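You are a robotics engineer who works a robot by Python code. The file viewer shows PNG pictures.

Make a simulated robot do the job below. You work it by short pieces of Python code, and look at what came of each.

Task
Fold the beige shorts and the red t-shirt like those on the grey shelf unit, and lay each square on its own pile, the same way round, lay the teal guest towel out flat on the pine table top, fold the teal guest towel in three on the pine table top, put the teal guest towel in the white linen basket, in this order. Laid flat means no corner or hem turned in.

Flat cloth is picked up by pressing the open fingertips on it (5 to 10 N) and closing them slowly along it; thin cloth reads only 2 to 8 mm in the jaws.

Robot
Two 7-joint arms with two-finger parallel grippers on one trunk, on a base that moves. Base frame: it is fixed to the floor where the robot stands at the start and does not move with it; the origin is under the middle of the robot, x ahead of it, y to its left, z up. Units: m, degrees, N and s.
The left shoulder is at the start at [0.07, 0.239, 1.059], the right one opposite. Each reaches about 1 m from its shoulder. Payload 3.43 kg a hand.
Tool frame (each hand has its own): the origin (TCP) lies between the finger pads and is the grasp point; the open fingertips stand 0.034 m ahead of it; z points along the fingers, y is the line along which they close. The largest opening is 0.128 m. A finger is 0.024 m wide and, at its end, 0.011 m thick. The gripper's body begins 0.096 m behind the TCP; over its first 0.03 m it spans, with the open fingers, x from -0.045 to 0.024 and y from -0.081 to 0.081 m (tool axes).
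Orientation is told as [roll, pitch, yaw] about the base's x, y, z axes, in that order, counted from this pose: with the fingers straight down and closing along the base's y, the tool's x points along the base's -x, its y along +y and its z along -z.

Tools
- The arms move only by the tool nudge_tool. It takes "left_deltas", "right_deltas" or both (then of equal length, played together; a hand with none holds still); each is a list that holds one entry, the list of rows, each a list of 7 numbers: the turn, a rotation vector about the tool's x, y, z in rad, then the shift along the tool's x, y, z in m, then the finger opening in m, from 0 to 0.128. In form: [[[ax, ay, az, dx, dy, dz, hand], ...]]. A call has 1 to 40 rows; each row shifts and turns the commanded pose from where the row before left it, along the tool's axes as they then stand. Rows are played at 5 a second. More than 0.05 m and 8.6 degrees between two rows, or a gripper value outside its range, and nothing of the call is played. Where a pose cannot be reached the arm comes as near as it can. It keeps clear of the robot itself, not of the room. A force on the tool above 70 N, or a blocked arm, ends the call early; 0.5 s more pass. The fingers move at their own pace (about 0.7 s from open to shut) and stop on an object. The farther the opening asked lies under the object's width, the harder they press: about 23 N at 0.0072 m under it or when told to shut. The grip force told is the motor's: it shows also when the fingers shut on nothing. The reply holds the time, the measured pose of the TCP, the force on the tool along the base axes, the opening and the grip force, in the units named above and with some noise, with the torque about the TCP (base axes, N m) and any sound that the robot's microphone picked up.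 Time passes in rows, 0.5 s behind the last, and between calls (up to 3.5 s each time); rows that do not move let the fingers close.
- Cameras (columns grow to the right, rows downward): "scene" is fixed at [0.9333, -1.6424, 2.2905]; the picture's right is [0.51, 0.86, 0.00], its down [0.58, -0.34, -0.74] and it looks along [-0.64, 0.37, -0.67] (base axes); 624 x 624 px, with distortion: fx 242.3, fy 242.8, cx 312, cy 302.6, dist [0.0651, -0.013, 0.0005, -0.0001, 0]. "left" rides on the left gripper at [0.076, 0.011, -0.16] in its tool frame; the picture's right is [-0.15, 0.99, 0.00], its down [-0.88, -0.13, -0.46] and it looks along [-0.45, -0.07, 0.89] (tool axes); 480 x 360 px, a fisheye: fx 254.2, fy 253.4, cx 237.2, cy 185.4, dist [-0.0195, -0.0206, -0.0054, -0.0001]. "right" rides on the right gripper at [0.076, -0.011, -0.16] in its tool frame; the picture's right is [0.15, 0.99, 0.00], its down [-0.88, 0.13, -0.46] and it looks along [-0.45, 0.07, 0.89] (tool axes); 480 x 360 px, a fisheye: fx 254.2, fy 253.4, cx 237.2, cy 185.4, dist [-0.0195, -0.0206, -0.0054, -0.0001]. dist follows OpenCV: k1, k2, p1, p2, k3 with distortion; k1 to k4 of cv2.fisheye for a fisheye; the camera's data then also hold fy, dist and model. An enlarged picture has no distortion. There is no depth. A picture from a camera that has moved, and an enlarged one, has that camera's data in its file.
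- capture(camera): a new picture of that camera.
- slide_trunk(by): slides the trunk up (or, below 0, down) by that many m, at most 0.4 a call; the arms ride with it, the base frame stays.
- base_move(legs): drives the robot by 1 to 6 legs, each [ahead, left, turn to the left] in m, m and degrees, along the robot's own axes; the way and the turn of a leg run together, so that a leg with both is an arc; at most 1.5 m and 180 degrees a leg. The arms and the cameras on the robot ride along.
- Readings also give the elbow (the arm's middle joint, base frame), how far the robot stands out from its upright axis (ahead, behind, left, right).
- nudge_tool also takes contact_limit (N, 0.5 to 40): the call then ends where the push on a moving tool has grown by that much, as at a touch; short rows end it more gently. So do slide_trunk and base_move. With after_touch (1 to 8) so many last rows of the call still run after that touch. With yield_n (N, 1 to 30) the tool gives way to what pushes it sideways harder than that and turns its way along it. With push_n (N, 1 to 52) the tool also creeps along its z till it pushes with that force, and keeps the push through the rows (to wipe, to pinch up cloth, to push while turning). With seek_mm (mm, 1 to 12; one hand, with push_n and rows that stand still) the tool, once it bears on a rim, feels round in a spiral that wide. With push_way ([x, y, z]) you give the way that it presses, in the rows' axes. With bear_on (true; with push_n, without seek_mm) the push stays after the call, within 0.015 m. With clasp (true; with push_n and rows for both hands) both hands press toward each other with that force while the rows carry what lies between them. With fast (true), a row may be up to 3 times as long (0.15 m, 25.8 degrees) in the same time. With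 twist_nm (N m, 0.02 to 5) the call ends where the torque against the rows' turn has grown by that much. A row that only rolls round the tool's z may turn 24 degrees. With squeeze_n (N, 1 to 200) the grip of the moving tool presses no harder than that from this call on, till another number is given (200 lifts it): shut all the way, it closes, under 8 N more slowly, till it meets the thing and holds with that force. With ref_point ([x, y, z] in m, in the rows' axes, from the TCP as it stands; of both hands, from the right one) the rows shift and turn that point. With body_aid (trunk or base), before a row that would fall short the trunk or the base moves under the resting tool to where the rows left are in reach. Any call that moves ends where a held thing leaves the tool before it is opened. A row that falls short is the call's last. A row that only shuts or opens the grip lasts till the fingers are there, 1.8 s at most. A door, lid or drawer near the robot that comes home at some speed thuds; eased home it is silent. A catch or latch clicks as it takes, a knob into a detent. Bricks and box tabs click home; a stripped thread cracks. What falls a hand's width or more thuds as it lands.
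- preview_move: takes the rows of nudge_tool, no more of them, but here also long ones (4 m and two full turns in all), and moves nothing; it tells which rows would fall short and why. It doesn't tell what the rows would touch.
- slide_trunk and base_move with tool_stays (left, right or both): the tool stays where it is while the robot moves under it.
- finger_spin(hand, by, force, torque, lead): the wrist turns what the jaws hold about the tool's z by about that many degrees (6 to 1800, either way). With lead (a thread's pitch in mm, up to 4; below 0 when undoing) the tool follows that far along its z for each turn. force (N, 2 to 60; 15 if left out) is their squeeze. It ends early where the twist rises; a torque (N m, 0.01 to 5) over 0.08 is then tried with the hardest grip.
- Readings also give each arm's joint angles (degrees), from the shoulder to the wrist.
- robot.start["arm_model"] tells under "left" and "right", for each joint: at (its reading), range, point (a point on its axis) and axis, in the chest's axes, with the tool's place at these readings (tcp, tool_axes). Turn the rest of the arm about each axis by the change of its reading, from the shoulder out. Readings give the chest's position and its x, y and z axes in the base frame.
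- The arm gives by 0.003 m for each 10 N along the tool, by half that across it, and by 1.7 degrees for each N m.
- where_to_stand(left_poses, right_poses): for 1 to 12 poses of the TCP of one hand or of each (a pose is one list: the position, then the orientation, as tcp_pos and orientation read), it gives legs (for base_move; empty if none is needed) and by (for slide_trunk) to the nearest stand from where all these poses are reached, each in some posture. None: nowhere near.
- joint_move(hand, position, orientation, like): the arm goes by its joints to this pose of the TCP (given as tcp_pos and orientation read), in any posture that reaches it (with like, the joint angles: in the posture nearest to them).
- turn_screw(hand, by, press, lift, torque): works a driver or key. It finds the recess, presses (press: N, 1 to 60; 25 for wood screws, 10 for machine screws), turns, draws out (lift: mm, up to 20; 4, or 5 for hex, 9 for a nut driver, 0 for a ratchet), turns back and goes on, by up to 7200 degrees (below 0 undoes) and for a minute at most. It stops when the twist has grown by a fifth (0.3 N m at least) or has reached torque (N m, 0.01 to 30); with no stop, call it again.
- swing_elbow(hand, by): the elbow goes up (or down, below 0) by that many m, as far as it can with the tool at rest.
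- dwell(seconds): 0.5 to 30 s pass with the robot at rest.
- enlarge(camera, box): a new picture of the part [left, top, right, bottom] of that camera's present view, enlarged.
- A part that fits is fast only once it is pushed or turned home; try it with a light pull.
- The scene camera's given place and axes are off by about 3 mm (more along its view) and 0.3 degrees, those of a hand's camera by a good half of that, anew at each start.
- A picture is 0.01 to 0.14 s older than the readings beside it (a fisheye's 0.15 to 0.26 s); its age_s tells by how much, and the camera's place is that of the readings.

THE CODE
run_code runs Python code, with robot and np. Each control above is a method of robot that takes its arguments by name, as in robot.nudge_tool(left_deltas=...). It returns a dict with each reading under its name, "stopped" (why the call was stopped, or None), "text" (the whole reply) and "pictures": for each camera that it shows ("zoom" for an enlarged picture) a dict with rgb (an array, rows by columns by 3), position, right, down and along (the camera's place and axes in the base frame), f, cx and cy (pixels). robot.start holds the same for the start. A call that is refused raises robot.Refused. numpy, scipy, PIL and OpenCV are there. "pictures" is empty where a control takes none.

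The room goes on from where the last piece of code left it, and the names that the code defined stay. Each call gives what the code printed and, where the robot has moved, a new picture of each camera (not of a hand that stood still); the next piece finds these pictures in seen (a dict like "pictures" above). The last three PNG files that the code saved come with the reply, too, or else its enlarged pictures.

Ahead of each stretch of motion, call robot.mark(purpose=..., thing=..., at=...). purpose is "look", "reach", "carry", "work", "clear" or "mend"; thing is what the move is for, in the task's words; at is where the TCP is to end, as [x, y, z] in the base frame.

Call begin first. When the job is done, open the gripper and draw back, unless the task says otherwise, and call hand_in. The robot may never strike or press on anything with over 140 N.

Request:
begin()

```text
The code runs in /workdir/runs/start0.
time_s: 0.0
left_tcp_pos: [0.392, 0.4062, 1.048]
left_orientation: [0.0, 0.0, 0.0]
left_contact_force: [0.0, 0.0, 0.0]
left_ft_torque: [0.0, 0.0, 0.0]
left_width: 0.128
left_finger_force: 0.0
left_joint angles: [-4.2, 119.7, 24.2, 124.0, -55.3, 87.8, -139.1]
left_elbow: [0.116, 0.605, 1.2801]
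right_tcp_pos: [0.3619, 0.0148, 1.1084]
right_orientation: [-0.1, 0.1, 0.0]
right_contact_force: [0.0, 0.0, 0.0]
right_ft_torque: [0.0, 0.0, 0.0]
right_width: 0.128
right_finger_force: 0.0
right_joint angles: [121.7, 14.2, -74.9, 113.8, -52.5, 96.3, -74.0]
right_elbow: [0.425, -0.314, 1.289]
trunk travel left (down, up): [-0.539, 0.401]
robot x, y, heading: [-0.0018, 0.0014, 0.0]
stands out: [0.51, 0.3, 0.7, 0.38]
chest position: [0.003, 0.0017, 1.0586]
chest axes: [[1.0, 0.0, -0.0029], [0.0, 1.0, -0.0016], [0.0029, 0.0016, 1.0]]
at 0 s; pictures: scene, right, left
```

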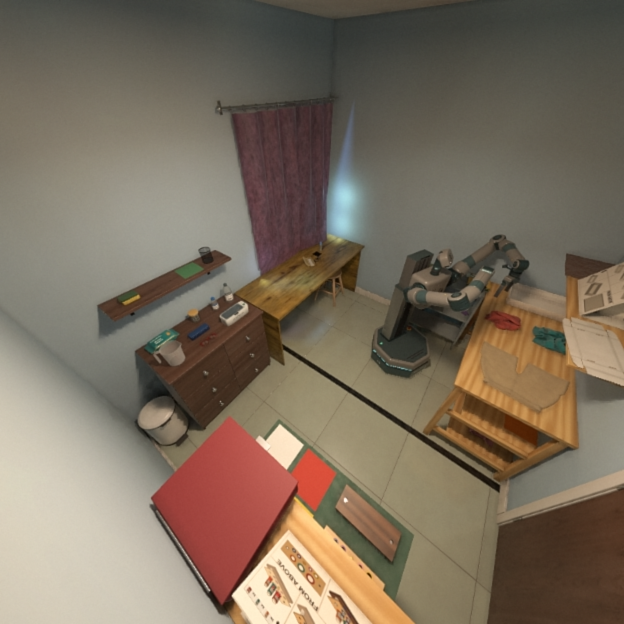

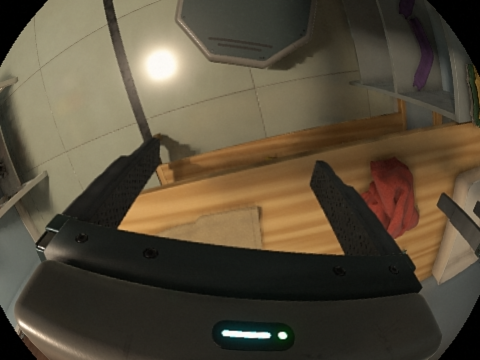

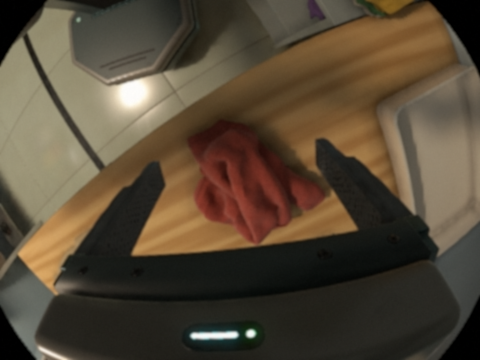

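```python
from PIL import Image
print(robot.start.keys())
for k,v in robot.start['pictures'].items():
    print(k,{a:b for a,b in v.items() if a!='rgb'})
r=robot.enlarge(camera='scene',box=[440,260,624,444]); Z1=r['pictures']['zoom']
print(r['text'])
r=robot.enlarge(camera='scene',box=[390,240,520,370]); Z2=r['pictures']['zoom']
print({a:b for a,b in Z1.items() if a!='rgb'},Z1['rgb'].shape)
print(robot.start['arm_model'])
```

```text
dict_keys(['stopped', 'text', 'time_s', 'left_tcp_pos', 'left_orientation', 'left_contact_force', 'left_ft_torque', 'left_width', 'left_finger_force', 'left_joint angles', 'left_elbow', 'right_tcp_pos', 'right_orientation', 'right_contact_force', 'right_ft_torque', 'right_width', 'right_finger_force', 'right_joint angles', 'right_elbow', 'trunk travel left (down, up)', 'robot x, y, heading', 'stands out', 'chest position', 'chest axes', 'pictures', 'arm_model'])
scene {'position': array([ 0.9333, -1.6424,  2.2905]), 'right': array([0.5051, 0.863 , 0.    ]), 'down': array([ 0.5785, -0.3386, -0.7421]), 'along': array([-0.6404,  0.3748, -0.6703]), 'f': 242.3, 'cx': 312.0, 'cy': 302.6, 'fy': 242.8, 'dist': array([ 0.0651, -0.013 ,  0.0005, -0.0001,  0.    ]), 'model': 'radial', 'age_s': 0.084}
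right {'position': array([0.2856, 0.004 , 1.2683]), 'right': array([-0.1452,  0.9894, -0.0012]), 'down': array([0.8808, 0.1298, 0.4553]), 'along': array([ 0.4507,  0.0651, -0.8903]), 'f': 254.2, 'cx': 237.2, 'cy': 185.4, 'fy': 253.4, 'dist': array([-0.0195, -0.0206, -0.0054, -0.0001]), 'model': 'fisheye', 'age_s': 0.157}
left {'position': array([0.3156, 0.4165, 1.207 ]), 'right': array([ 1.468e-01,  9.891e-01, -8.000e-04]), 'down': array([ 0.88  , -0.1302,  0.4568]), 'along': array([ 0.4517, -0.0677, -0.8896]), 'f': 254.2, 'cx': 237.2, 'cy': 185.4, 'fy': 253.4, 'dist': array([-0.0195, -0.0206, -0.0054, -0.0001]), 'model': 'fisheye', 'age_s': 0.188}
3.50 times; it has an f, cx and cy of its own
{'position': array([ 0.9333, -1.6424,  2.2905]), 'right': array([0.5051, 0.863 , 0.    ]), 'down': array([ 0.5785, -0.3386, -0.7421]), 'along': array([-0.6404,  0.3748, -0.6703]), 'f': 848.1, 'cx': -416.5, 'cy': 146.3, 'age_s': 0.084} (624, 624, 3)
{'left': {'at': [-4.23, 119.73, 24.23, 124.02, -55.27, 87.78, -139.07], 'range': [[-66.0, 170.0], [-23.0, 147.0], [-147.0, 147.0], [2.0, 144.0], [-164.0, 164.0], [-115.0, 115.0], [-172.0, 172.0]], 'point': [[0.067, 0.1616, 0.0008], [0.067, 0.2378, 0.0009], [0.0715, 0.3493, 0.0647], [0.1125, 0.6028, 0.2229], [0.2119, 0.5521, 0.2377], [0.3848, 0.4023, 0.2293], [0.385, 0.4024, 0.1743]], 'axis': [[0.0, -1.0, -0.0016], [0.9975, 0.0001, -0.0708], [-0.0351, -0.8676, -0.496], [0.3532, 0.4535, -0.8183], [-0.7552, 0.6544, 0.0366], [0.655, 0.7556, 0.0052], [-0.005, -0.0026, 1.0]], 'slides': [False, False, False, False, False, False, False], 'tcp': [0.3859, 0.4029, -0.0067], 'tool_axes': [[-1.0, -0.0002, -0.005], [-0.0002, 1.0, 0.0026], [0.005, 0.0026, -1.0]]}, 'right': {'at': [121.75, 14.16, -74.91, 113.79, -52.47, 96.32, -73.95], 'range': [[-66.0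, 170.0], [-23.0, 147.0], [-147.0, 147.0], [2.0, 144.0], [-164.0, 164.0], [-115.0, 115.0], [-172.0, 172.0]], 'point': [[0.067, -0.165, 0.0003], [0.067, -0.2411, 0.0002], [0.1728, -0.2727, 0.066], [0.4216, -0.3157, 0.2309], [0.4175, -0.2078, 0.2628], [0.3546, 0.0108, 0.2882], [0.3548, 0.0109, 0.2332]], 'axis': [[0.0, -1.0, -0.0016], [0.5286, 0.0014, -0.8489], [0.8231, -0.2454, 0.5122], [-0.5644, -0.2537, 0.7855], [-0.2746, 0.9551, 0.1112], [-0.9612, -0.2758, -0.0043], [0.0038, 0.0023, -1.0]], 'slides': [False, False, False, False, False, False, False], 'tcp': [0.3555, 0.0113, 0.0522], 'tool_axes': [[-1.0, 0.0007, -0.0038], [0.0006, 1.0, 0.0023], [0.0038, 0.0023, -1.0]]}}
at 0 s; pictures: 002_zoom.png, 003_zoom.png
```

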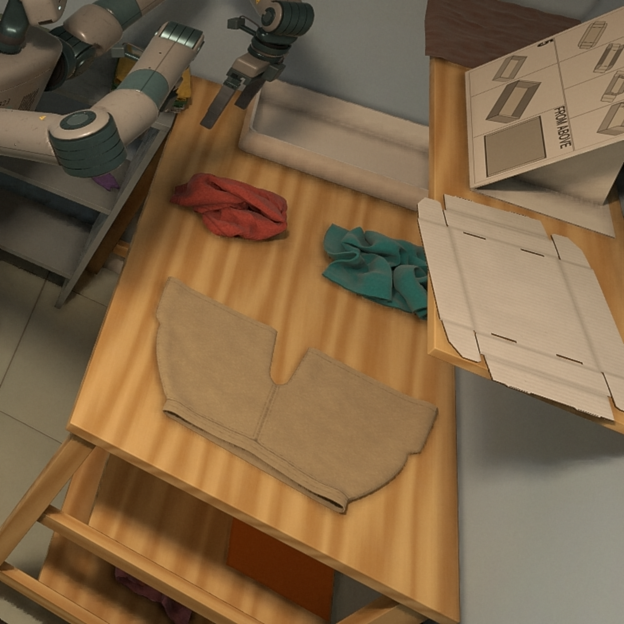

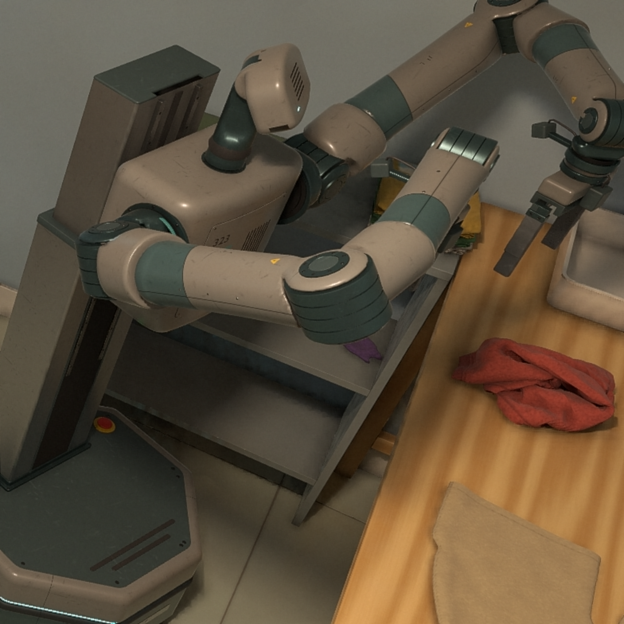

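```python
import cv2, os
from scipy.spatial.transform import Rotation as Rot
np.set_printoptions(precision=4,suppress=True)
def rays(p,uv):
    uv=np.array(uv,float).reshape(-1,2)
    K=np.array([[p['f'],0,p['cx']],[0,p.get('fy',p['f']),p['cy']],[0,0,1]])
    m=p.get('model')
    if m=='fisheye':
        x=(uv[:,0]-p['cx'])/p['f']; y=(uv[:,1]-p['cy'])/p['fy']
        td=np.hypot(x,y); t=td.copy(); k=p['dist']
        for _ in range(30):
            t=td/(1+k[0]*t**2+k[1]*t**4+k[2]*t**6+k[3]*t**8)
        s=np.sin(t)/np.maximum(td,1e-9)
        d=np.stack([x*s,y*s,np.cos(t)],1)
    elif m=='radial':
        n=cv2.undistortPointsIter(uv.reshape(-1,1,2),K,np.array(p['dist']),None,None,(3,100,1e-9)).reshape(-1,2)
        d=np.c_[n,np.ones(len(n))]
    else:
        d=np.c_[(uv[:,0]-p['cx'])/p['f'],(uv[:,1]-p['cy'])/p.get('fy',p['f']),np.ones(len(uv))]
    M=np.array([p['right'],p['down'],p['along']])
    d=d@M
    return d/np.linalg.norm(d,axis=1,keepdims=True)
def hit(p,uv,z):
    d=rays(p,uv); o=np.array(p['position'])
    return o+d*((z-o[2])/d[:,2:3])
def proj(p,P):
    P=np.array(P,float).reshape(-1,3)
    M=np.array([p['right'],p['down'],p['along']])
    c=(P-np.array(p['position']))@M.T
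    m=p.get('model')
    if m=='fisheye':
        r=np.hypot(c[:,0],c[:,1]); t=np.arctan2(r,c[:,2]); k=p['dist']
        td=t*(1+k[0]*t**2+k[1]*t**4+k[2]*t**6+k[3]*t**8)
        td=np.where(t>1.3,10,td)
        x=c[:,0]/np.maximum(r,1e-9)*td; y=c[:,1]/np.maximum(r,1e-9)*td
    else:
        x=c[:,0]/c[:,2]; y=c[:,1]/c[:,2]
        if m=='radial':
            k1,k2,p1,p2,k3=p['dist']; r2=x*x+y*y; f=1+k1*r2+k2*r2**2+k3*r2**3
            x,y=x*f+2*p1*x*y+p2*(r2+2*x*x), y*f+p1*(r2+2*y*y)+2*p2*x*y
    return np.stack([x*p['f']+p['cx'],y*p.get('fy',p['f'])+p['cy']],1)
def tri(obs):
    A=np.zeros((3,3));b=np.zeros(3);L=[]
    for p,uv in obs:
        d=rays(p,uv)[0];o=np.array(p['position']);M=np.eye(3)-np.outer(d,d);A+=M;b+=M@o;L.append((M,o))
    X=np.linalg.solve(A,b)
    return X,[round(float(np.linalg.norm(M@(X-o))),4) for M,o in L]
def ortho(p,z,xr,yr,s=1000,grid=0.05,name=None,gain=1.0):
    # top view: picture up = +x, picture left = +y
    H=int(round((xr[1]-xr[0])*s));W=int(round((yr[1]-yr[0])*s))
    xs=xr[1]-np.arange(H)/s; ys=yr[1]-np.arange(W)/s
    X,Y=np.meshgrid(xs,ys,indexing='ij')
    uv=proj(p,np.stack([X.ravel(),Y.ravel(),np.full(X.size,z)],1)).astype(np.float32)
    im=cv2.remap(np.ascontiguousarray(p['rgb']),uv[:,0].reshape(H,W),uv[:,1].reshape(H,W),cv2.INTER_CUBIC)
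    im=np.clip(im.astype(float)*gain,0,255).astype(np.uint8)
    if grid:
        ov=im.copy()
        for x in np.arange(np.ceil(xr[0]/grid)*grid,xr[1],grid):
            r=int(round((xr[1]-x)*s)); cv2.line(ov,(0,r),(W,r),(255,255,255),1)
        for y in np.arange(np.ceil(yr[0]/grid)*grid,yr[1],grid):
            c=int(round((yr[1]-y)*s)); cv2.line(ov,(c,0),(c,H),(255,255,255),1)
        im=cv2.addWeighted(im,0.8,ov,0.2,0)
        for x in np.arange(np.ceil(xr[0]/grid)*grid,xr[1],grid):
            r=int(round((xr[1]-x)*s)); cv2.putText(im,'%.2f'%x,(0,r+4),0,0.35,(255,255,0),1,cv2.LINE_AA)
        for y in np.arange(np.ceil(yr[0]/grid)*grid,yr[1],grid):
            c=int(round((yr[1]-y)*s)); cv2.putText(im,'%.2f'%y,(c-14,10),0,0.33,(0,255,255),1,cv2.LINE_AA)
    if name: Image.fromarray(im).save(name)
    return im
def big(p,name,k=2,gain=1.0,box=None):
    im=p['rgb']
    if box: im=im[box[1]:box[3],box[0]:box[2]]
    im=cv2.resize(im,None,fx=k,fy=k,interpolation=cv2.INTER_CUBIC)
    Image.fromarray(np.clip(im.astype(float)*gain,0,255).astype(np.uint8)).save(name)
S0=robot.start['pictures']
big(S0['left'],'l.png',2,1.4);big(S0['right'],'r.png',2,1.4)
r=robot.enlarge(camera='scene',box=[440,250,520,330]); Z3=r['pictures']['zoom']
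big(Z3,'z3.png',1.5,1.3)
```

```text
at 0 s; pictures: l.png, r.png, z3.png
```

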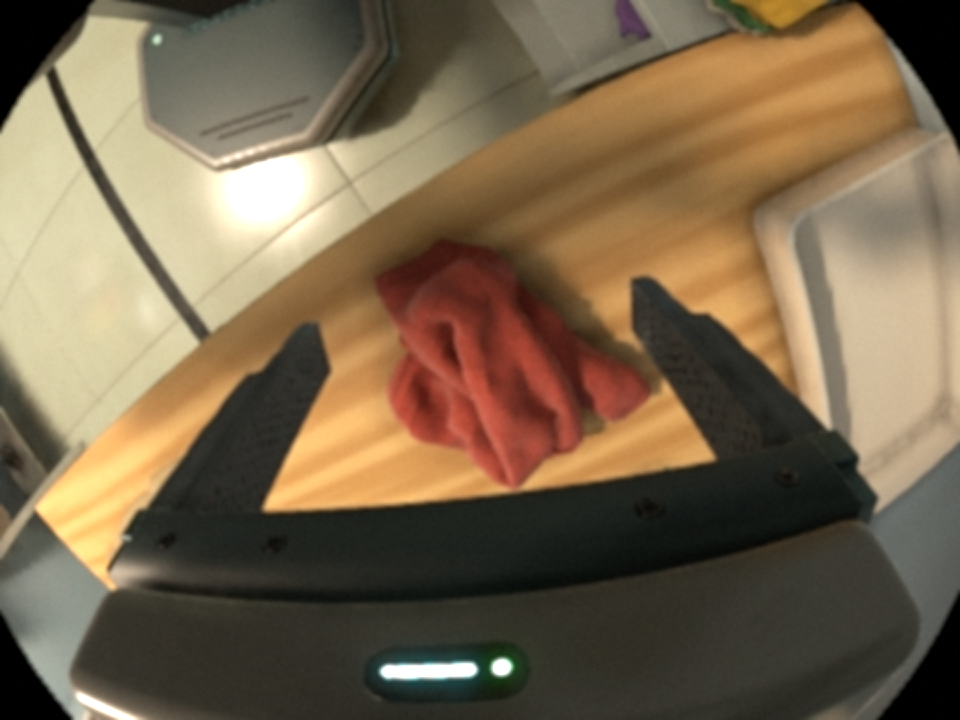

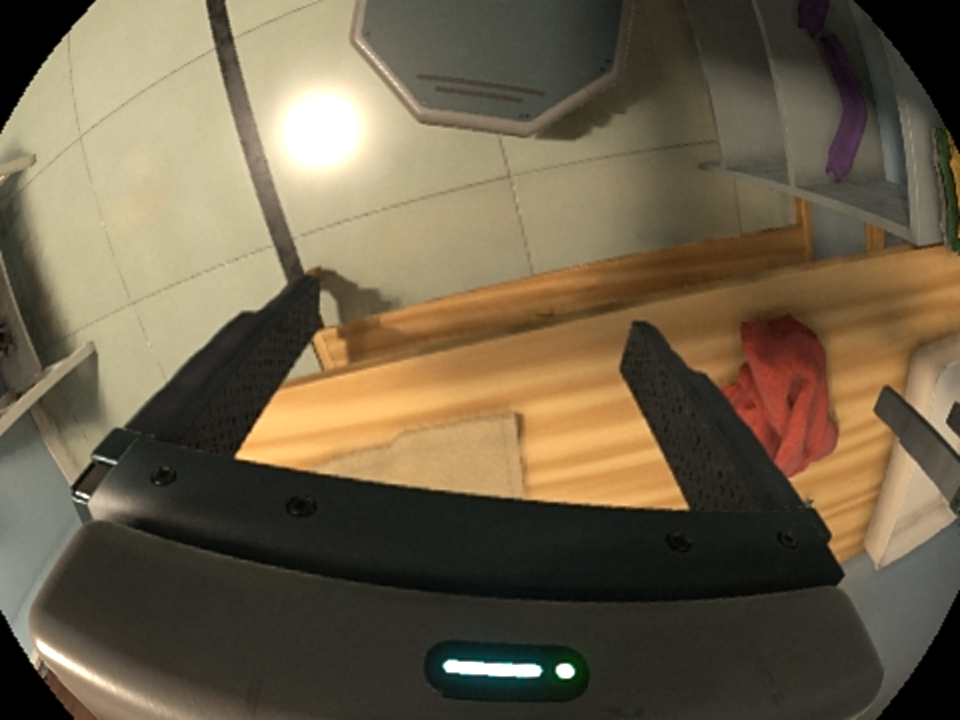

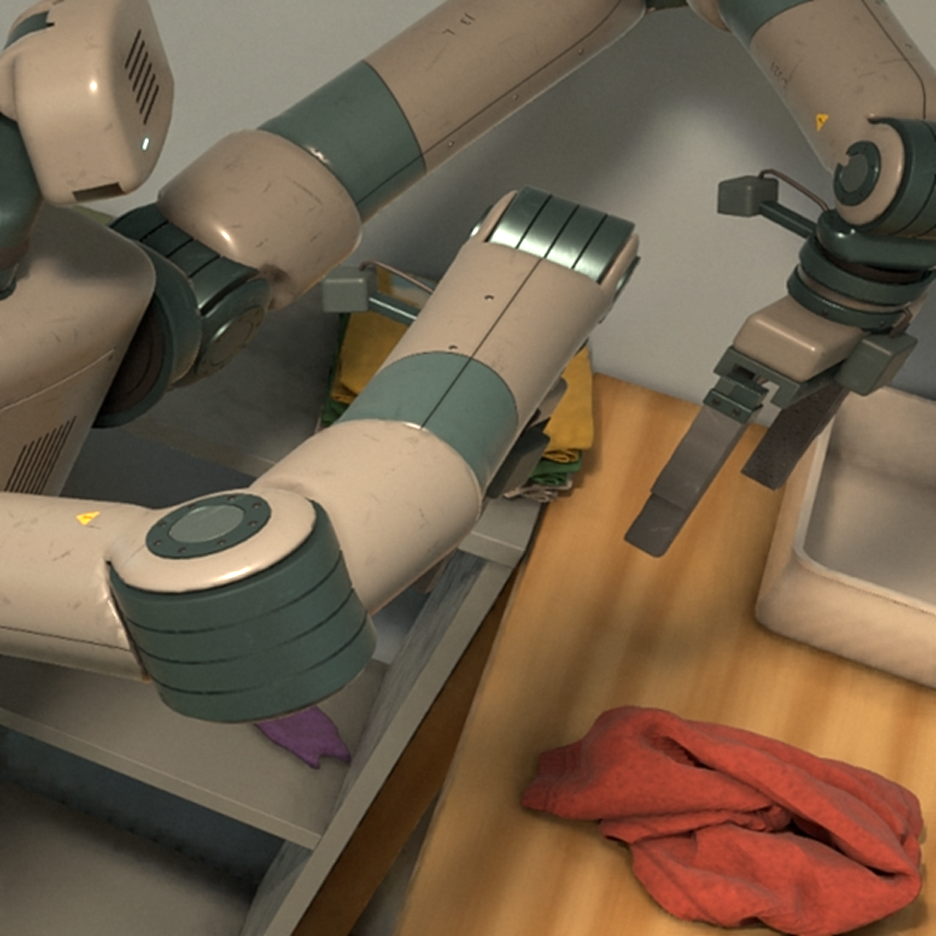

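```python
print(tri([(Z1,(168,277)),(S0['right'],(258,206))]))
print(tri([(Z1,(69,427)),(S0['left'],(18.5,255))]))
print('shelf leg',tri([(Z2,(295,524)),(S0['right'],(351,83))]))
print('shirt tip',tri([(Z3,(525/1.5,803/1.5)),(S0['right'],(371,162)),(S0['left'],(188,140))]))
r=robot.enlarge(camera='scene',box=[420,260,624,464]); Z4=r['pictures']['zoom']
ortho(Z4,0.75,(-0.2,1.3),(-0.7,1.1),s=650,grid=0.1,name='o.png');
```

```text
(array([0.5533, 0.0851, 0.816 ]), [0.0032, 0.0032])
(array([ 0.6771, -0.4068,  0.7976]), [0.0047, 0.0047])
shelf leg (array([0.2387, 0.59  , 0.0099]), [0.0062, 0.0062])
shirt tip (array([0.4178, 0.3157, 0.8108]), [0.006, 0.0029, 0.0051])
at 0 s; pictures: o.png
```

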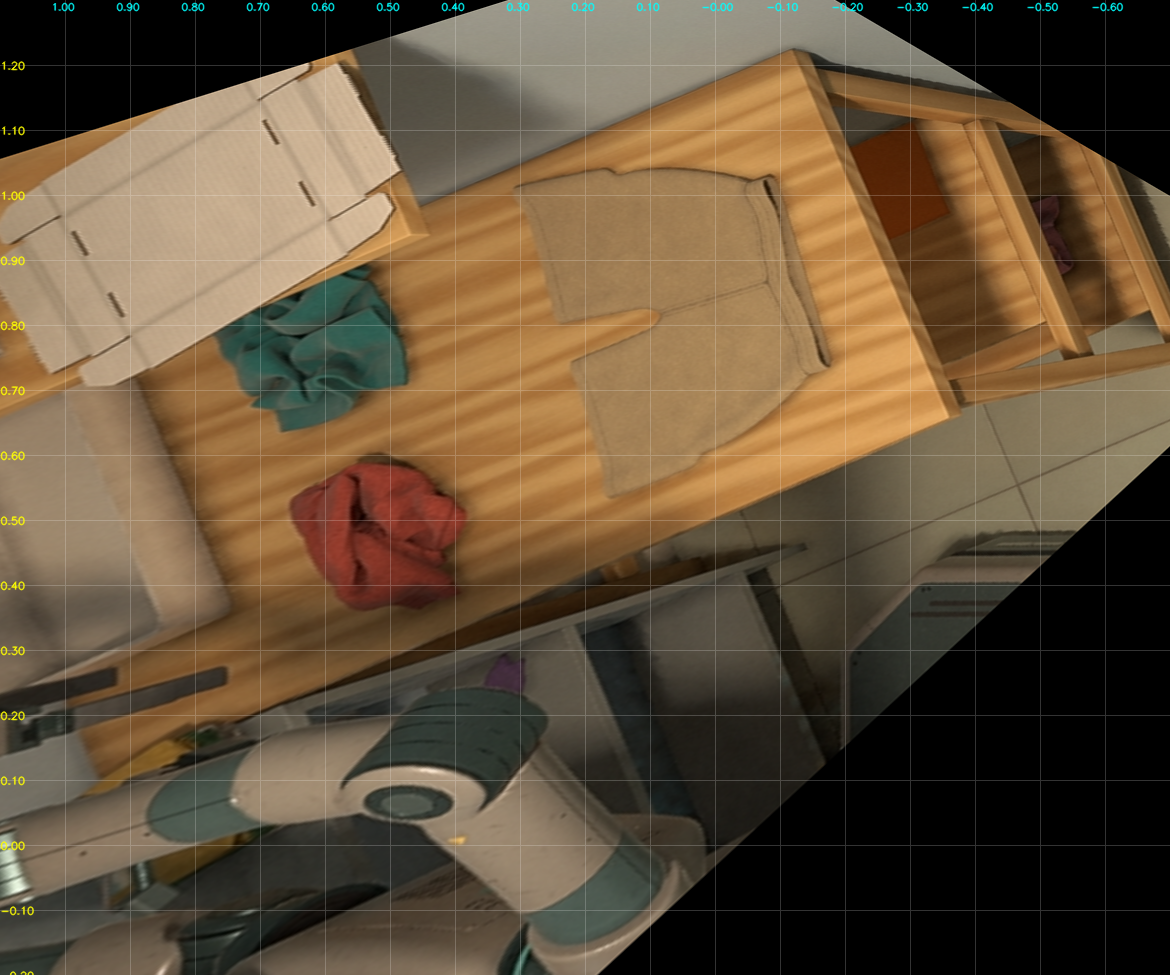

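```python
for z in (0.80,):
    print(hit(Z1,[(69,427),(110,318),(150,200),(190,80),(459,620),(457,400),(380,585),(200,495)],z))
print(hit(S0['left'],[(18.5,255),(100,172),(200,100),(280,52),(425,2)],0.80))
print(hit(S0['right'],[(150,190),(250,167),(400,131),(470,124)],0.80))
r=robot.enlarge(camera='scene',box=[520,230,624,400]); Z5=r['pictures']['zoom']
ortho(Z4,0.80,(-0.2,1.3),(-0.7,1.1),s=650,grid=0.1,name='o.png');
big(Z5,'z5.png',1.5)
```

```text
[[ 0.6733 -0.4109  0.8   ]
 [ 0.5524 -0.1129  0.8   ]
 [ 0.3798  0.2897  0.8   ]
 [ 0.1436  0.8368  0.8   ]
 [ 1.2138 -0.1632  0.8   ]
 [ 1.0216  0.2992  0.8   ]
 [ 1.1216 -0.2141  0.8   ]
 [ 0.8792 -0.3238  0.8   ]]
[[ 0.6798 -0.4015  0.8   ]
 [ 0.4536  0.1238  0.8   ]
 [ 0.361   0.3492  0.8   ]
 [ 0.3006  0.4857  0.8   ]
 [ 0.1646  0.822   0.8   ]]
[[ 0.5616 -0.1484  0.8   ]
 [ 0.4779  0.0576  0.8   ]
 [ 0.3363  0.3743  0.8   ]
 [ 0.2384  0.6498  0.8   ]]
at 0 s; pictures: o.png, z5.png
```

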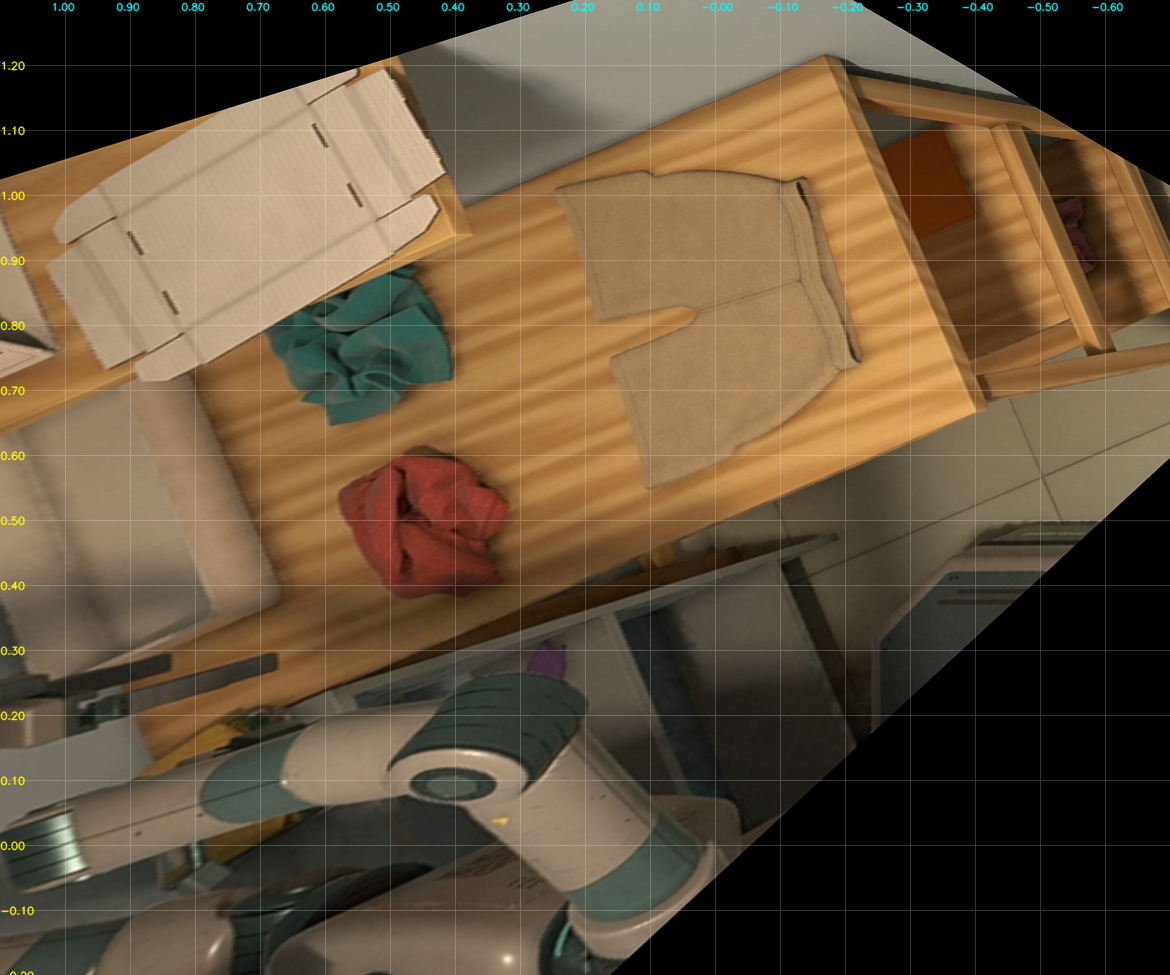

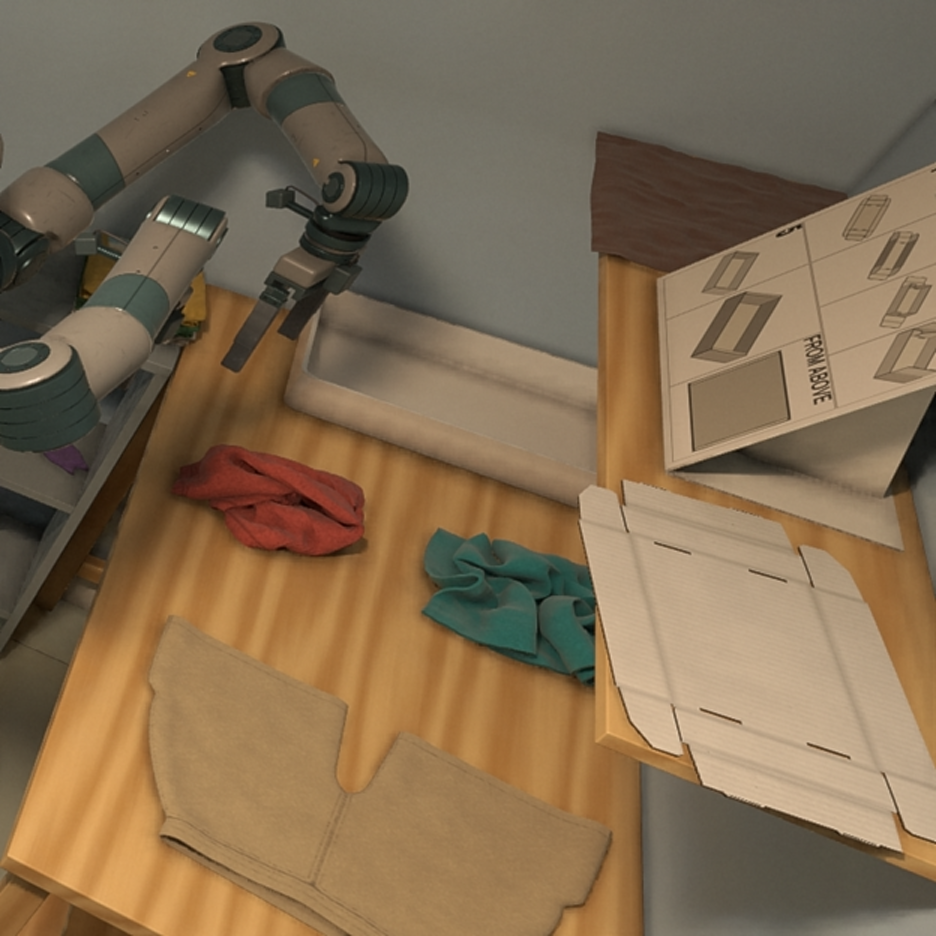

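```python
TH=np.radians(23.0)
RT=Rot.from_euler('z',TH).as_matrix()   # table frame -> base frame
def T2B(P): return np.array(P,float)@RT.T
def B2T(P): return np.array(P,float)@RT
def pT(p):
    q=dict(p)
    for k in ('position','right','down','along'): q[k]=B2T(p[k])
    return q
def hitax(p,uv,ax,val):
    d=rays(p,uv); o=np.array(p['position'])
    return o+d*((val-o[ax])/d[:,ax:ax+1])
z5=pT(Z5)
print(z5['position'])
print(hitax(z5,[(400,170),(399,88),(563,128)],1,0.72))
print(hitax(z5,[(400,170),(399,88),(563,128)],1,0.76))
for z in (1.2,1.3,1.4,1.5): print(z,hit(z5,[(400,170),(398,494),(624,586)],z))
print(hit(pT(Z1),[(69,427),(110,318),(150,200),(190,80),(459,620),(457,400),(380,585),(200,495)],0.8))
r=robot.enlarge(camera='scene',box=[520,240,624,420]);
ortho(pT(Z4),0.80,(0.2,1.15),(-0.75,0.9),s=750,grid=0.05,name='o.png');
big(S0['scene'],'s.png',4,1.2,box=[400,220,624,500])
```

```text
[ 0.2174 -1.8765  2.2905]
[[0.8755 0.72   1.057 ]
 [0.7792 0.72   1.2328]
 [1.0449 0.72   1.2357]]
[[0.8856 0.76   1.038 ]
 [0.7878 0.76   1.2165]
 [1.0577 0.76   1.2195]]
1.2 [[ 0.7992  0.419   1.2   ]
 [ 0.7989 -0.5198  1.2   ]
 [ 1.0293 -0.5191  1.2   ]]
1.3 [[ 0.7458  0.2085  1.3   ]
 [ 0.7456 -0.6442  1.3   ]
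 [ 0.9548 -0.6436  1.3   ]]
1.4 [[ 0.6925 -0.002   1.4   ]
 [ 0.6922 -0.7686  1.4   ]
 [ 0.8804 -0.7681  1.4   ]]
1.5 [[ 0.6391 -0.2125  1.5   ]
 [ 0.6389 -0.893   1.5   ]
 [ 0.8059 -0.8926  1.5   ]]
[[ 0.4592 -0.6413  0.8   ]
 [ 0.4643 -0.3198  0.8   ]
 [ 0.4628  0.1183  0.8   ]
 [ 0.4591  0.7142  0.8   ]
 [ 1.0535 -0.6245  0.8   ]
 [ 1.0573 -0.1237  0.8   ]
 [ 0.9488 -0.6354  0.8   ]
 [ 0.6828 -0.6416  0.8   ]]
at 0 s; pictures: o.png, s.png
```

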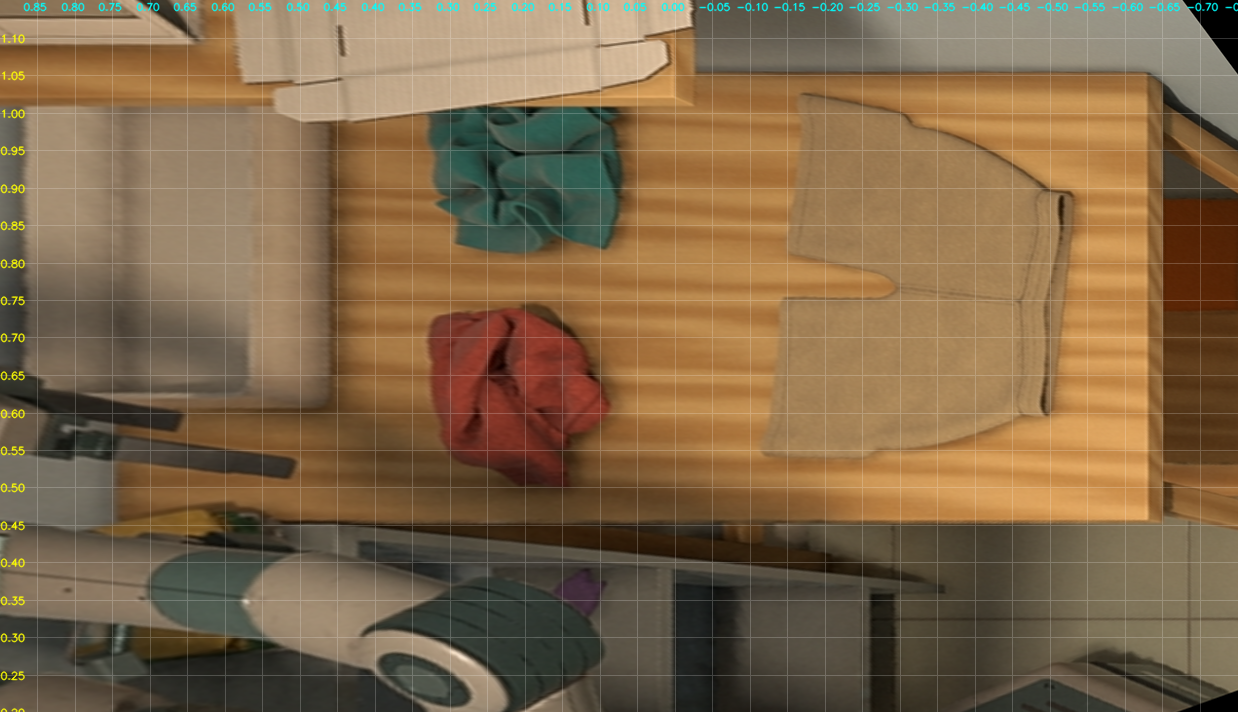

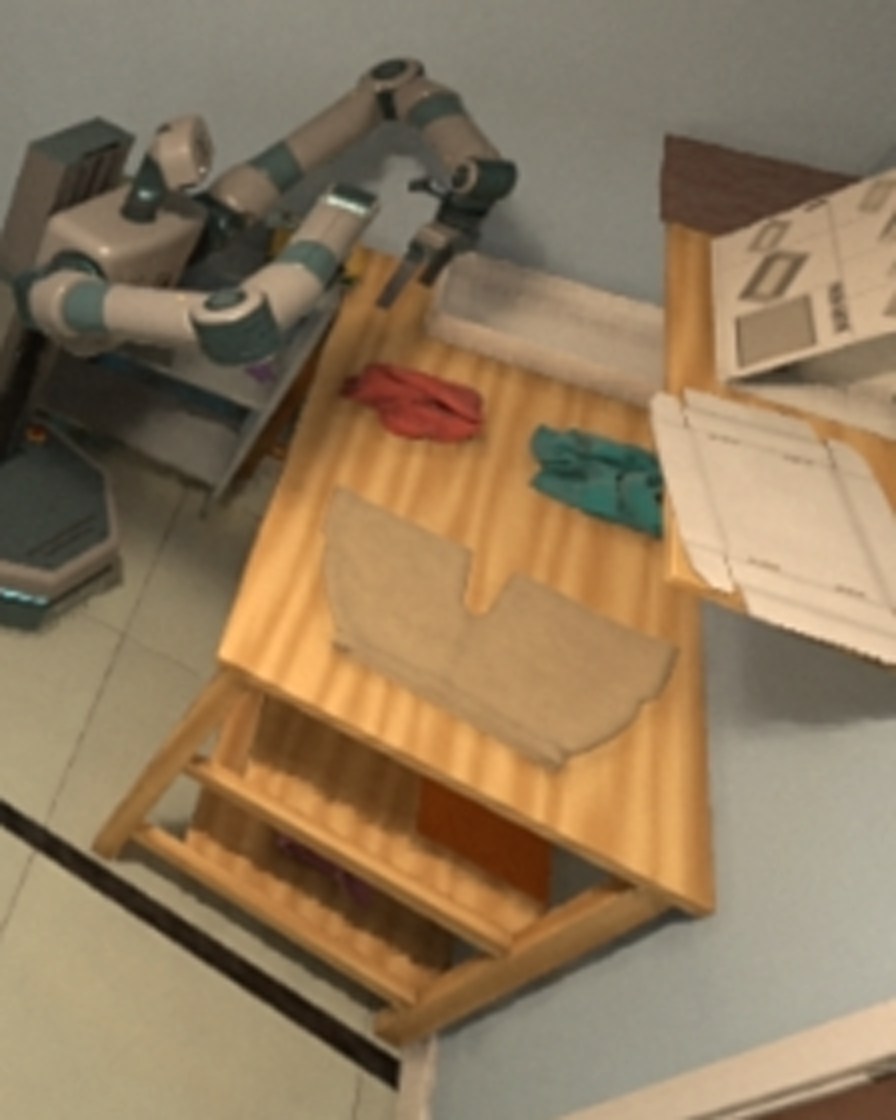

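```python
R0=np.diag([-1.,1,-1])
ST={'r':robot.start}
def upd(r):
    if 'left_tcp_pos' in r: ST['r']=r
    return r
def pose(h):
    r=ST['r']
    R=Rot.from_euler('xyz',r[h+'_orientation'],degrees=True).as_matrix()@R0
    return B2T(r[h+'_tcp_pos']), RT.T@R
def ori(roll=0,pitch=0,yaw=0): return Rot.from_euler('xyz',[roll,pitch,yaw],degrees=True).as_matrix()@R0
def eul(R): return Rot.from_matrix(R@R0).as_euler('xyz',degrees=True)
def rep(r=None):
    r=r or ST['r']
    print('t',r['time_s'],'stopped:',r['stopped'])
    for h in ('left','right'):
        p,R=pose(h)
        print(' ',h,'P',p,'rpy',eul(R).round(1),'F',B2T(r[h+'_contact_force']).round(1),'w',r[h+'_width'],'gf',r[h+'_finger_force'],'elb',B2T(r[h+'_elbow']).round(2),'q',r[h+'_joint angles'])
def basepose():
    x,y,a=ST['r']['robot x, y, heading']; p=B2T([x,y,0]); return p[0],p[1],a-np.degrees(TH)
def mark(purpose,thing,P): robot.mark(purpose=purpose,thing=thing,at=[round(float(x),3) for x in T2B(P)])
mark('reach','beige shorts',[0.47,0.13,1.05])
r=upd(robot.base_move(legs=[[0.15,-0.245,23]]))
print(r['text']); print(basepose()); rep()
r=robot.enlarge(camera='scene',box=[425,245,515,335]); Z6=r['pictures']['zoom']
big(Z6,'z6.png',1.6,1.4)
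```

```text
time_s: 2.4
left_tcp_pos: [0.3964, 0.3239, 1.0485]
left_orientation: [0.0, 0.1, 23.0]
left_contact_force: [-0.2, 0.4, -0.7]
left_ft_torque: [-0.08, -0.01, -0.01]
left_width: 0.128
left_finger_force: 0.1
left_joint angles: [-4.3, 119.8, 24.3, 123.9, -55.1, 87.8, -139.1]
left_elbow: [0.065, 0.399, 1.281]
right_tcp_pos: [0.5216, -0.048, 1.1081]
right_orientation: [-0.1, 0.2, 23.0]
right_contact_force: [-0.4, 0.4, -0.3]
right_ft_torque: [-0.08, -0.07, -0.01]
right_width: 0.128
right_finger_force: 0.1
right_joint angles: [121.7, 14.2, -74.9, 113.7, -52.4, 96.4, -74.0]
right_elbow: [0.708, -0.325, 1.288]
trunk travel left (down, up): [-0.539, 0.401]
robot x, y, heading: [0.1924, -0.2043, 23.3]
stands out: [0.51, 0.3, 0.69, 0.38]
chest position: [0.1961, -0.2003, 1.0586]
chest axes: [[0.9204, 0.3909, -0.0032], [-0.3909, 0.9204, -0.001], [0.0025, 0.0021, 1.0]]
(np.float64(0.09727876425389086), np.float64(-0.2632358106816698), np.float64(0.3000000000000007))
t 2.4 stopped: None
  left P [0.4914 0.1433 1.0485] rpy [-0.   0.1 -0. ] F [-0.   0.4 -0.7] w 0.128 gf 0.1 elb [0.22 0.34 1.28] q [-4.3, 119.8, 24.3, 123.9, -55.1, 87.8, -139.1]
  right P [ 0.4614 -0.248   1.1081] rpy [-0.1  0.2  0. ] F [-0.2  0.5 -0.3] w 0.128 gf 0.1 elb [ 0.52 -0.58  1.29] q [121.7, 14.2, -74.9, 113.7, -52.4, 96.4, -74.0]
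at 2 s; pictures: scene, right, left, z6.png
```

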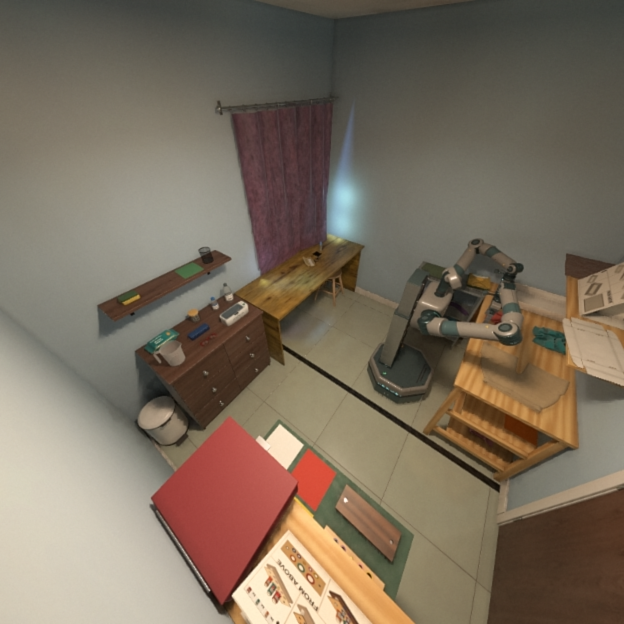

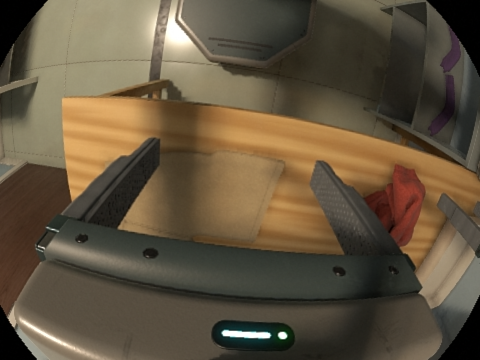

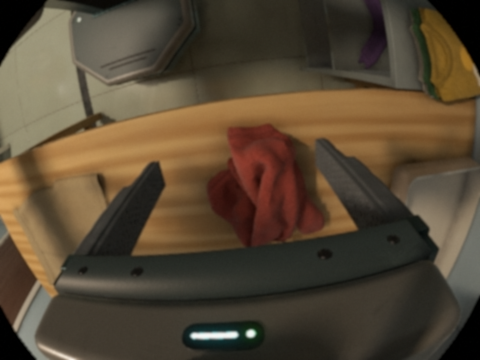

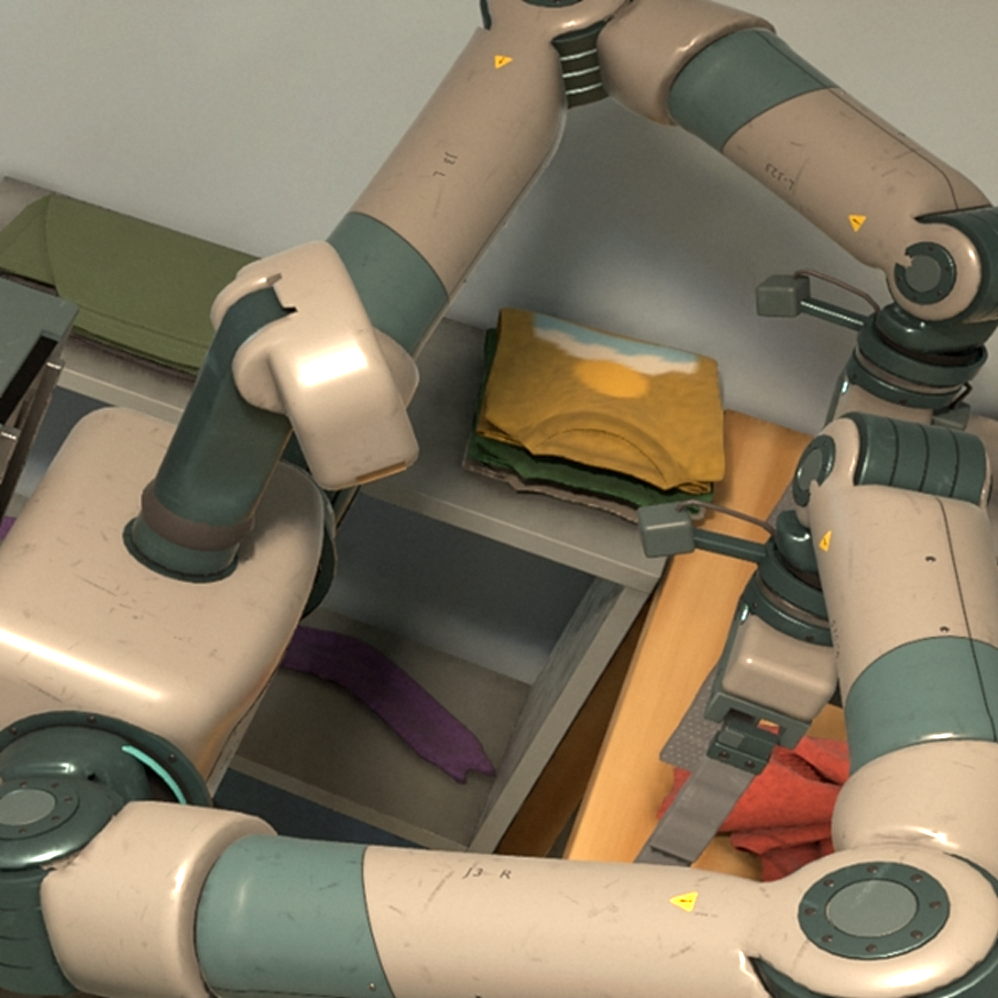

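```python
S1=dict(seen)
r=robot.enlarge(camera='scene',box=[410,252,460,302]); Z7=r['pictures']['zoom']
big(Z7,'z7.png',1.6,1.6)
r=robot.enlarge(camera='scene',box=[460,262,500,302]); Z8=r['pictures']['zoom']
big(Z8,'z8.png',1.6,1.5)
r=robot.enlarge(camera='left',box=[370,0,480,120]); Z9=r['pictures']['zoom']
big(Z9,'z9.png',1.5,1.5)
```

```text
at 2 s; pictures: z7.png, z8.png, z9.png
```

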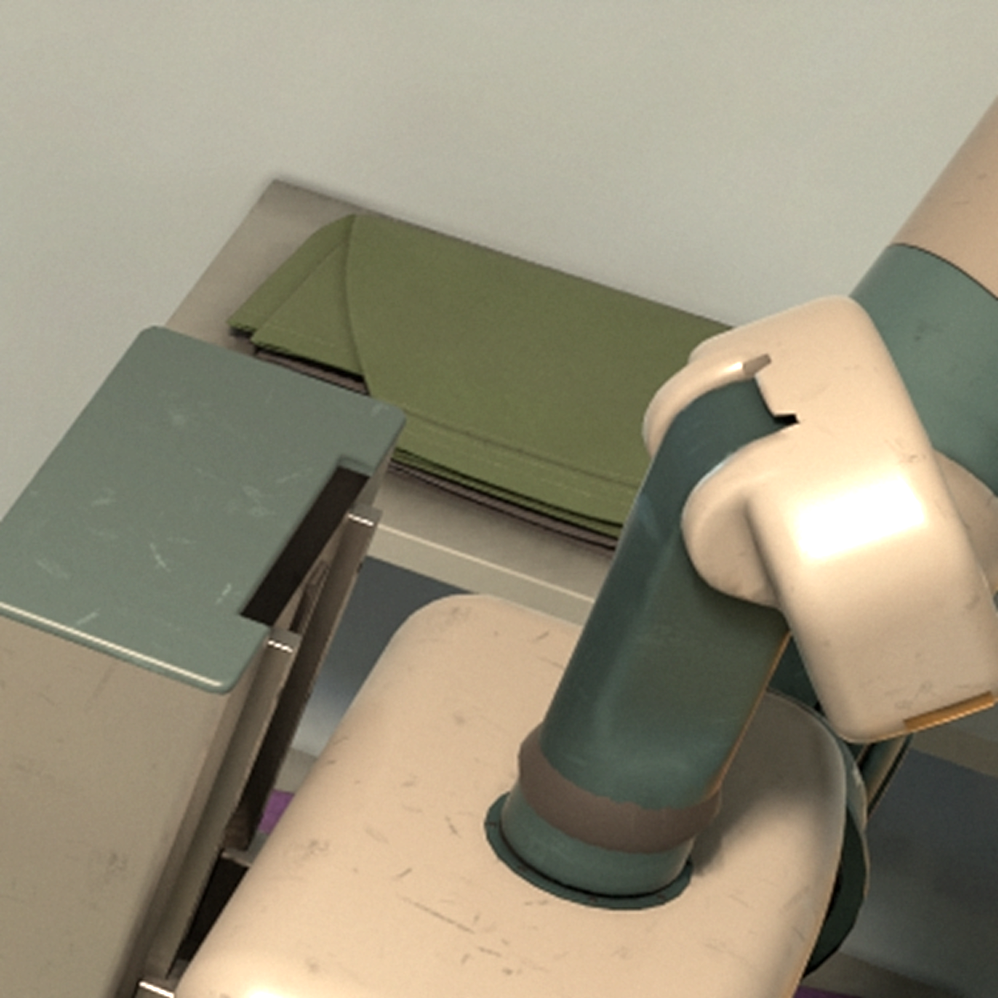

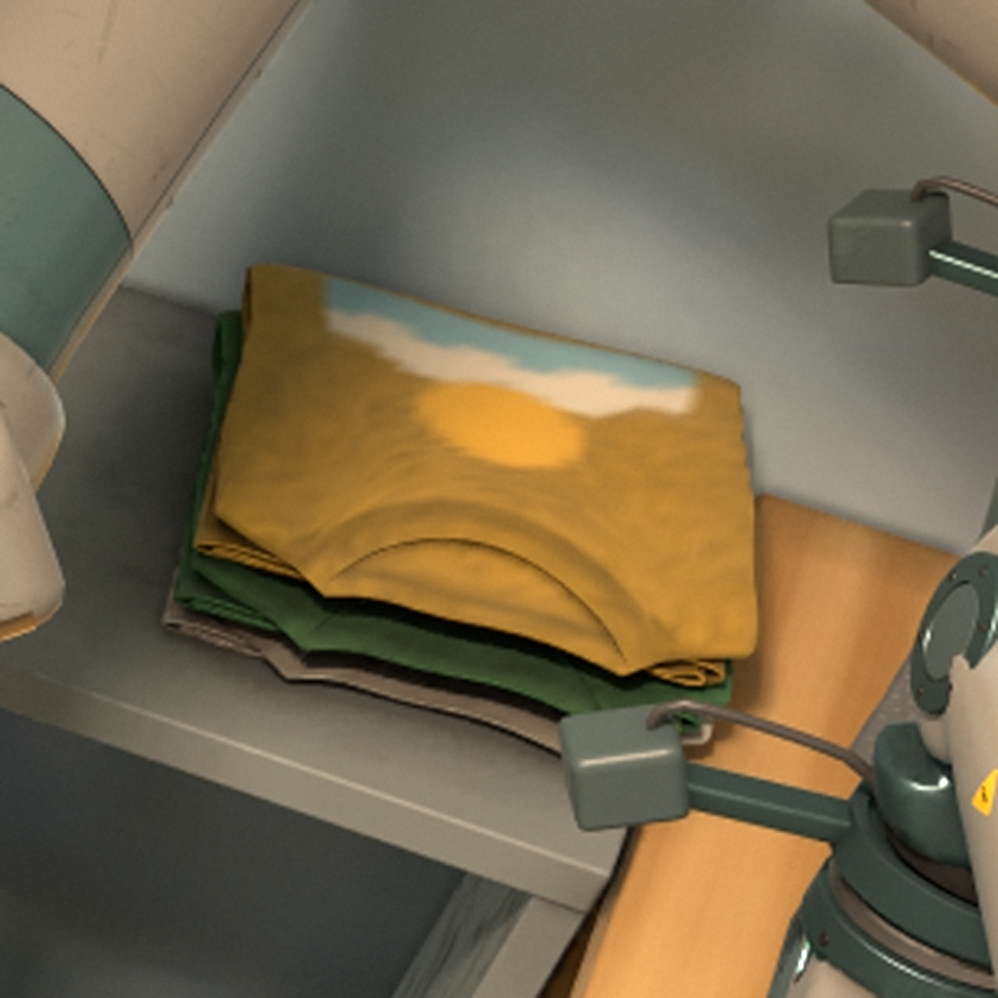

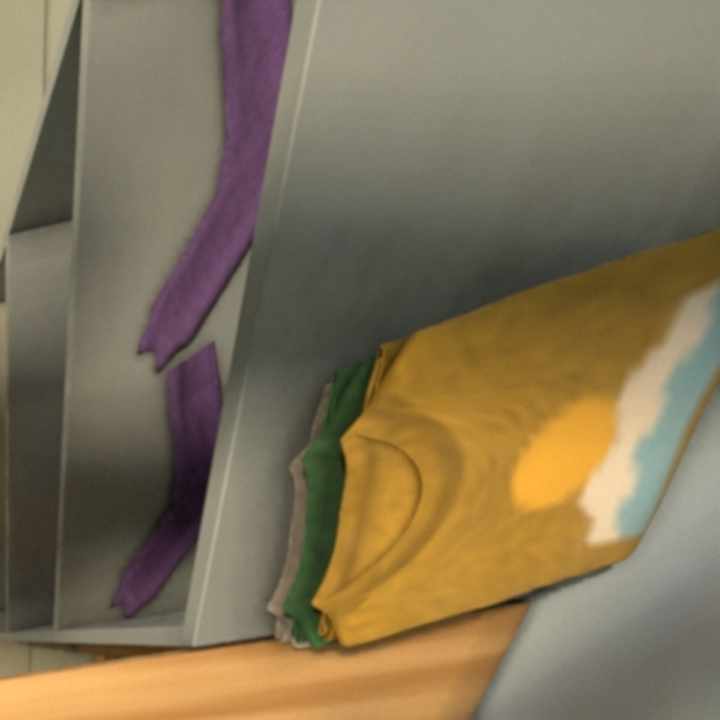

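```python
z8=pT(Z8);z9=pT(Z9);z7=pT(Z7)
def t2(a,b): return tri([(z8,np.array(a)/1.6),(z9,np.array(b)/1.5)])
print('shelf corner',t2((612,872),(192,644)))
print('neck L',t2((322,596),(343,437)))
print('neck R',t2((628,673),(315,603)))
print('sh R',t2((755,655),(345,645)))
print('back R',t2((740,385),(628,556)))
print('sun',t2((500,425),(565,455)))
print('print R',t2((690,413),(590,543)))
print('grey neck L',t2((290,680),(292,465)))
print('sh L',t2((215,515),(412,335)))
ortho(z8,0.90,(0.15,0.55),(0.4,0.8),s=2000,grid=0.05,name='o1.png',gain=1.4);
ortho(z7,0.87,(-0.35,0.15),(0.4,0.8),s=2000,grid=0.05,name='o2.png',gain=1.5);
```

```text
shelf corner (array([0.4561, 0.4248, 0.8185]), [0.0058, 0.0058])
neck L (array([0.3346, 0.4877, 0.8444]), [0.0068, 0.0068])
neck R (array([0.4343, 0.4819, 0.8624]), [0.0069, 0.0069])
sh R (array([0.4662, 0.4962, 0.8791]), [0.006, 0.006])
back R (array([0.4372, 0.7128, 0.855 ]), [0.0074, 0.0074])
sun (array([0.3673, 0.6577, 0.8365]), [0.0068, 0.0068])
print R (array([0.4245, 0.678 , 0.8564]), [0.0073, 0.0073])
grey neck L (array([0.3386, 0.4876, 0.8068]), [0.0063, 0.0063])
sh L (array([0.2905, 0.5135, 0.8454]), [0.0071, 0.0071])
at 2 s; pictures: o1.png, o2.png
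```

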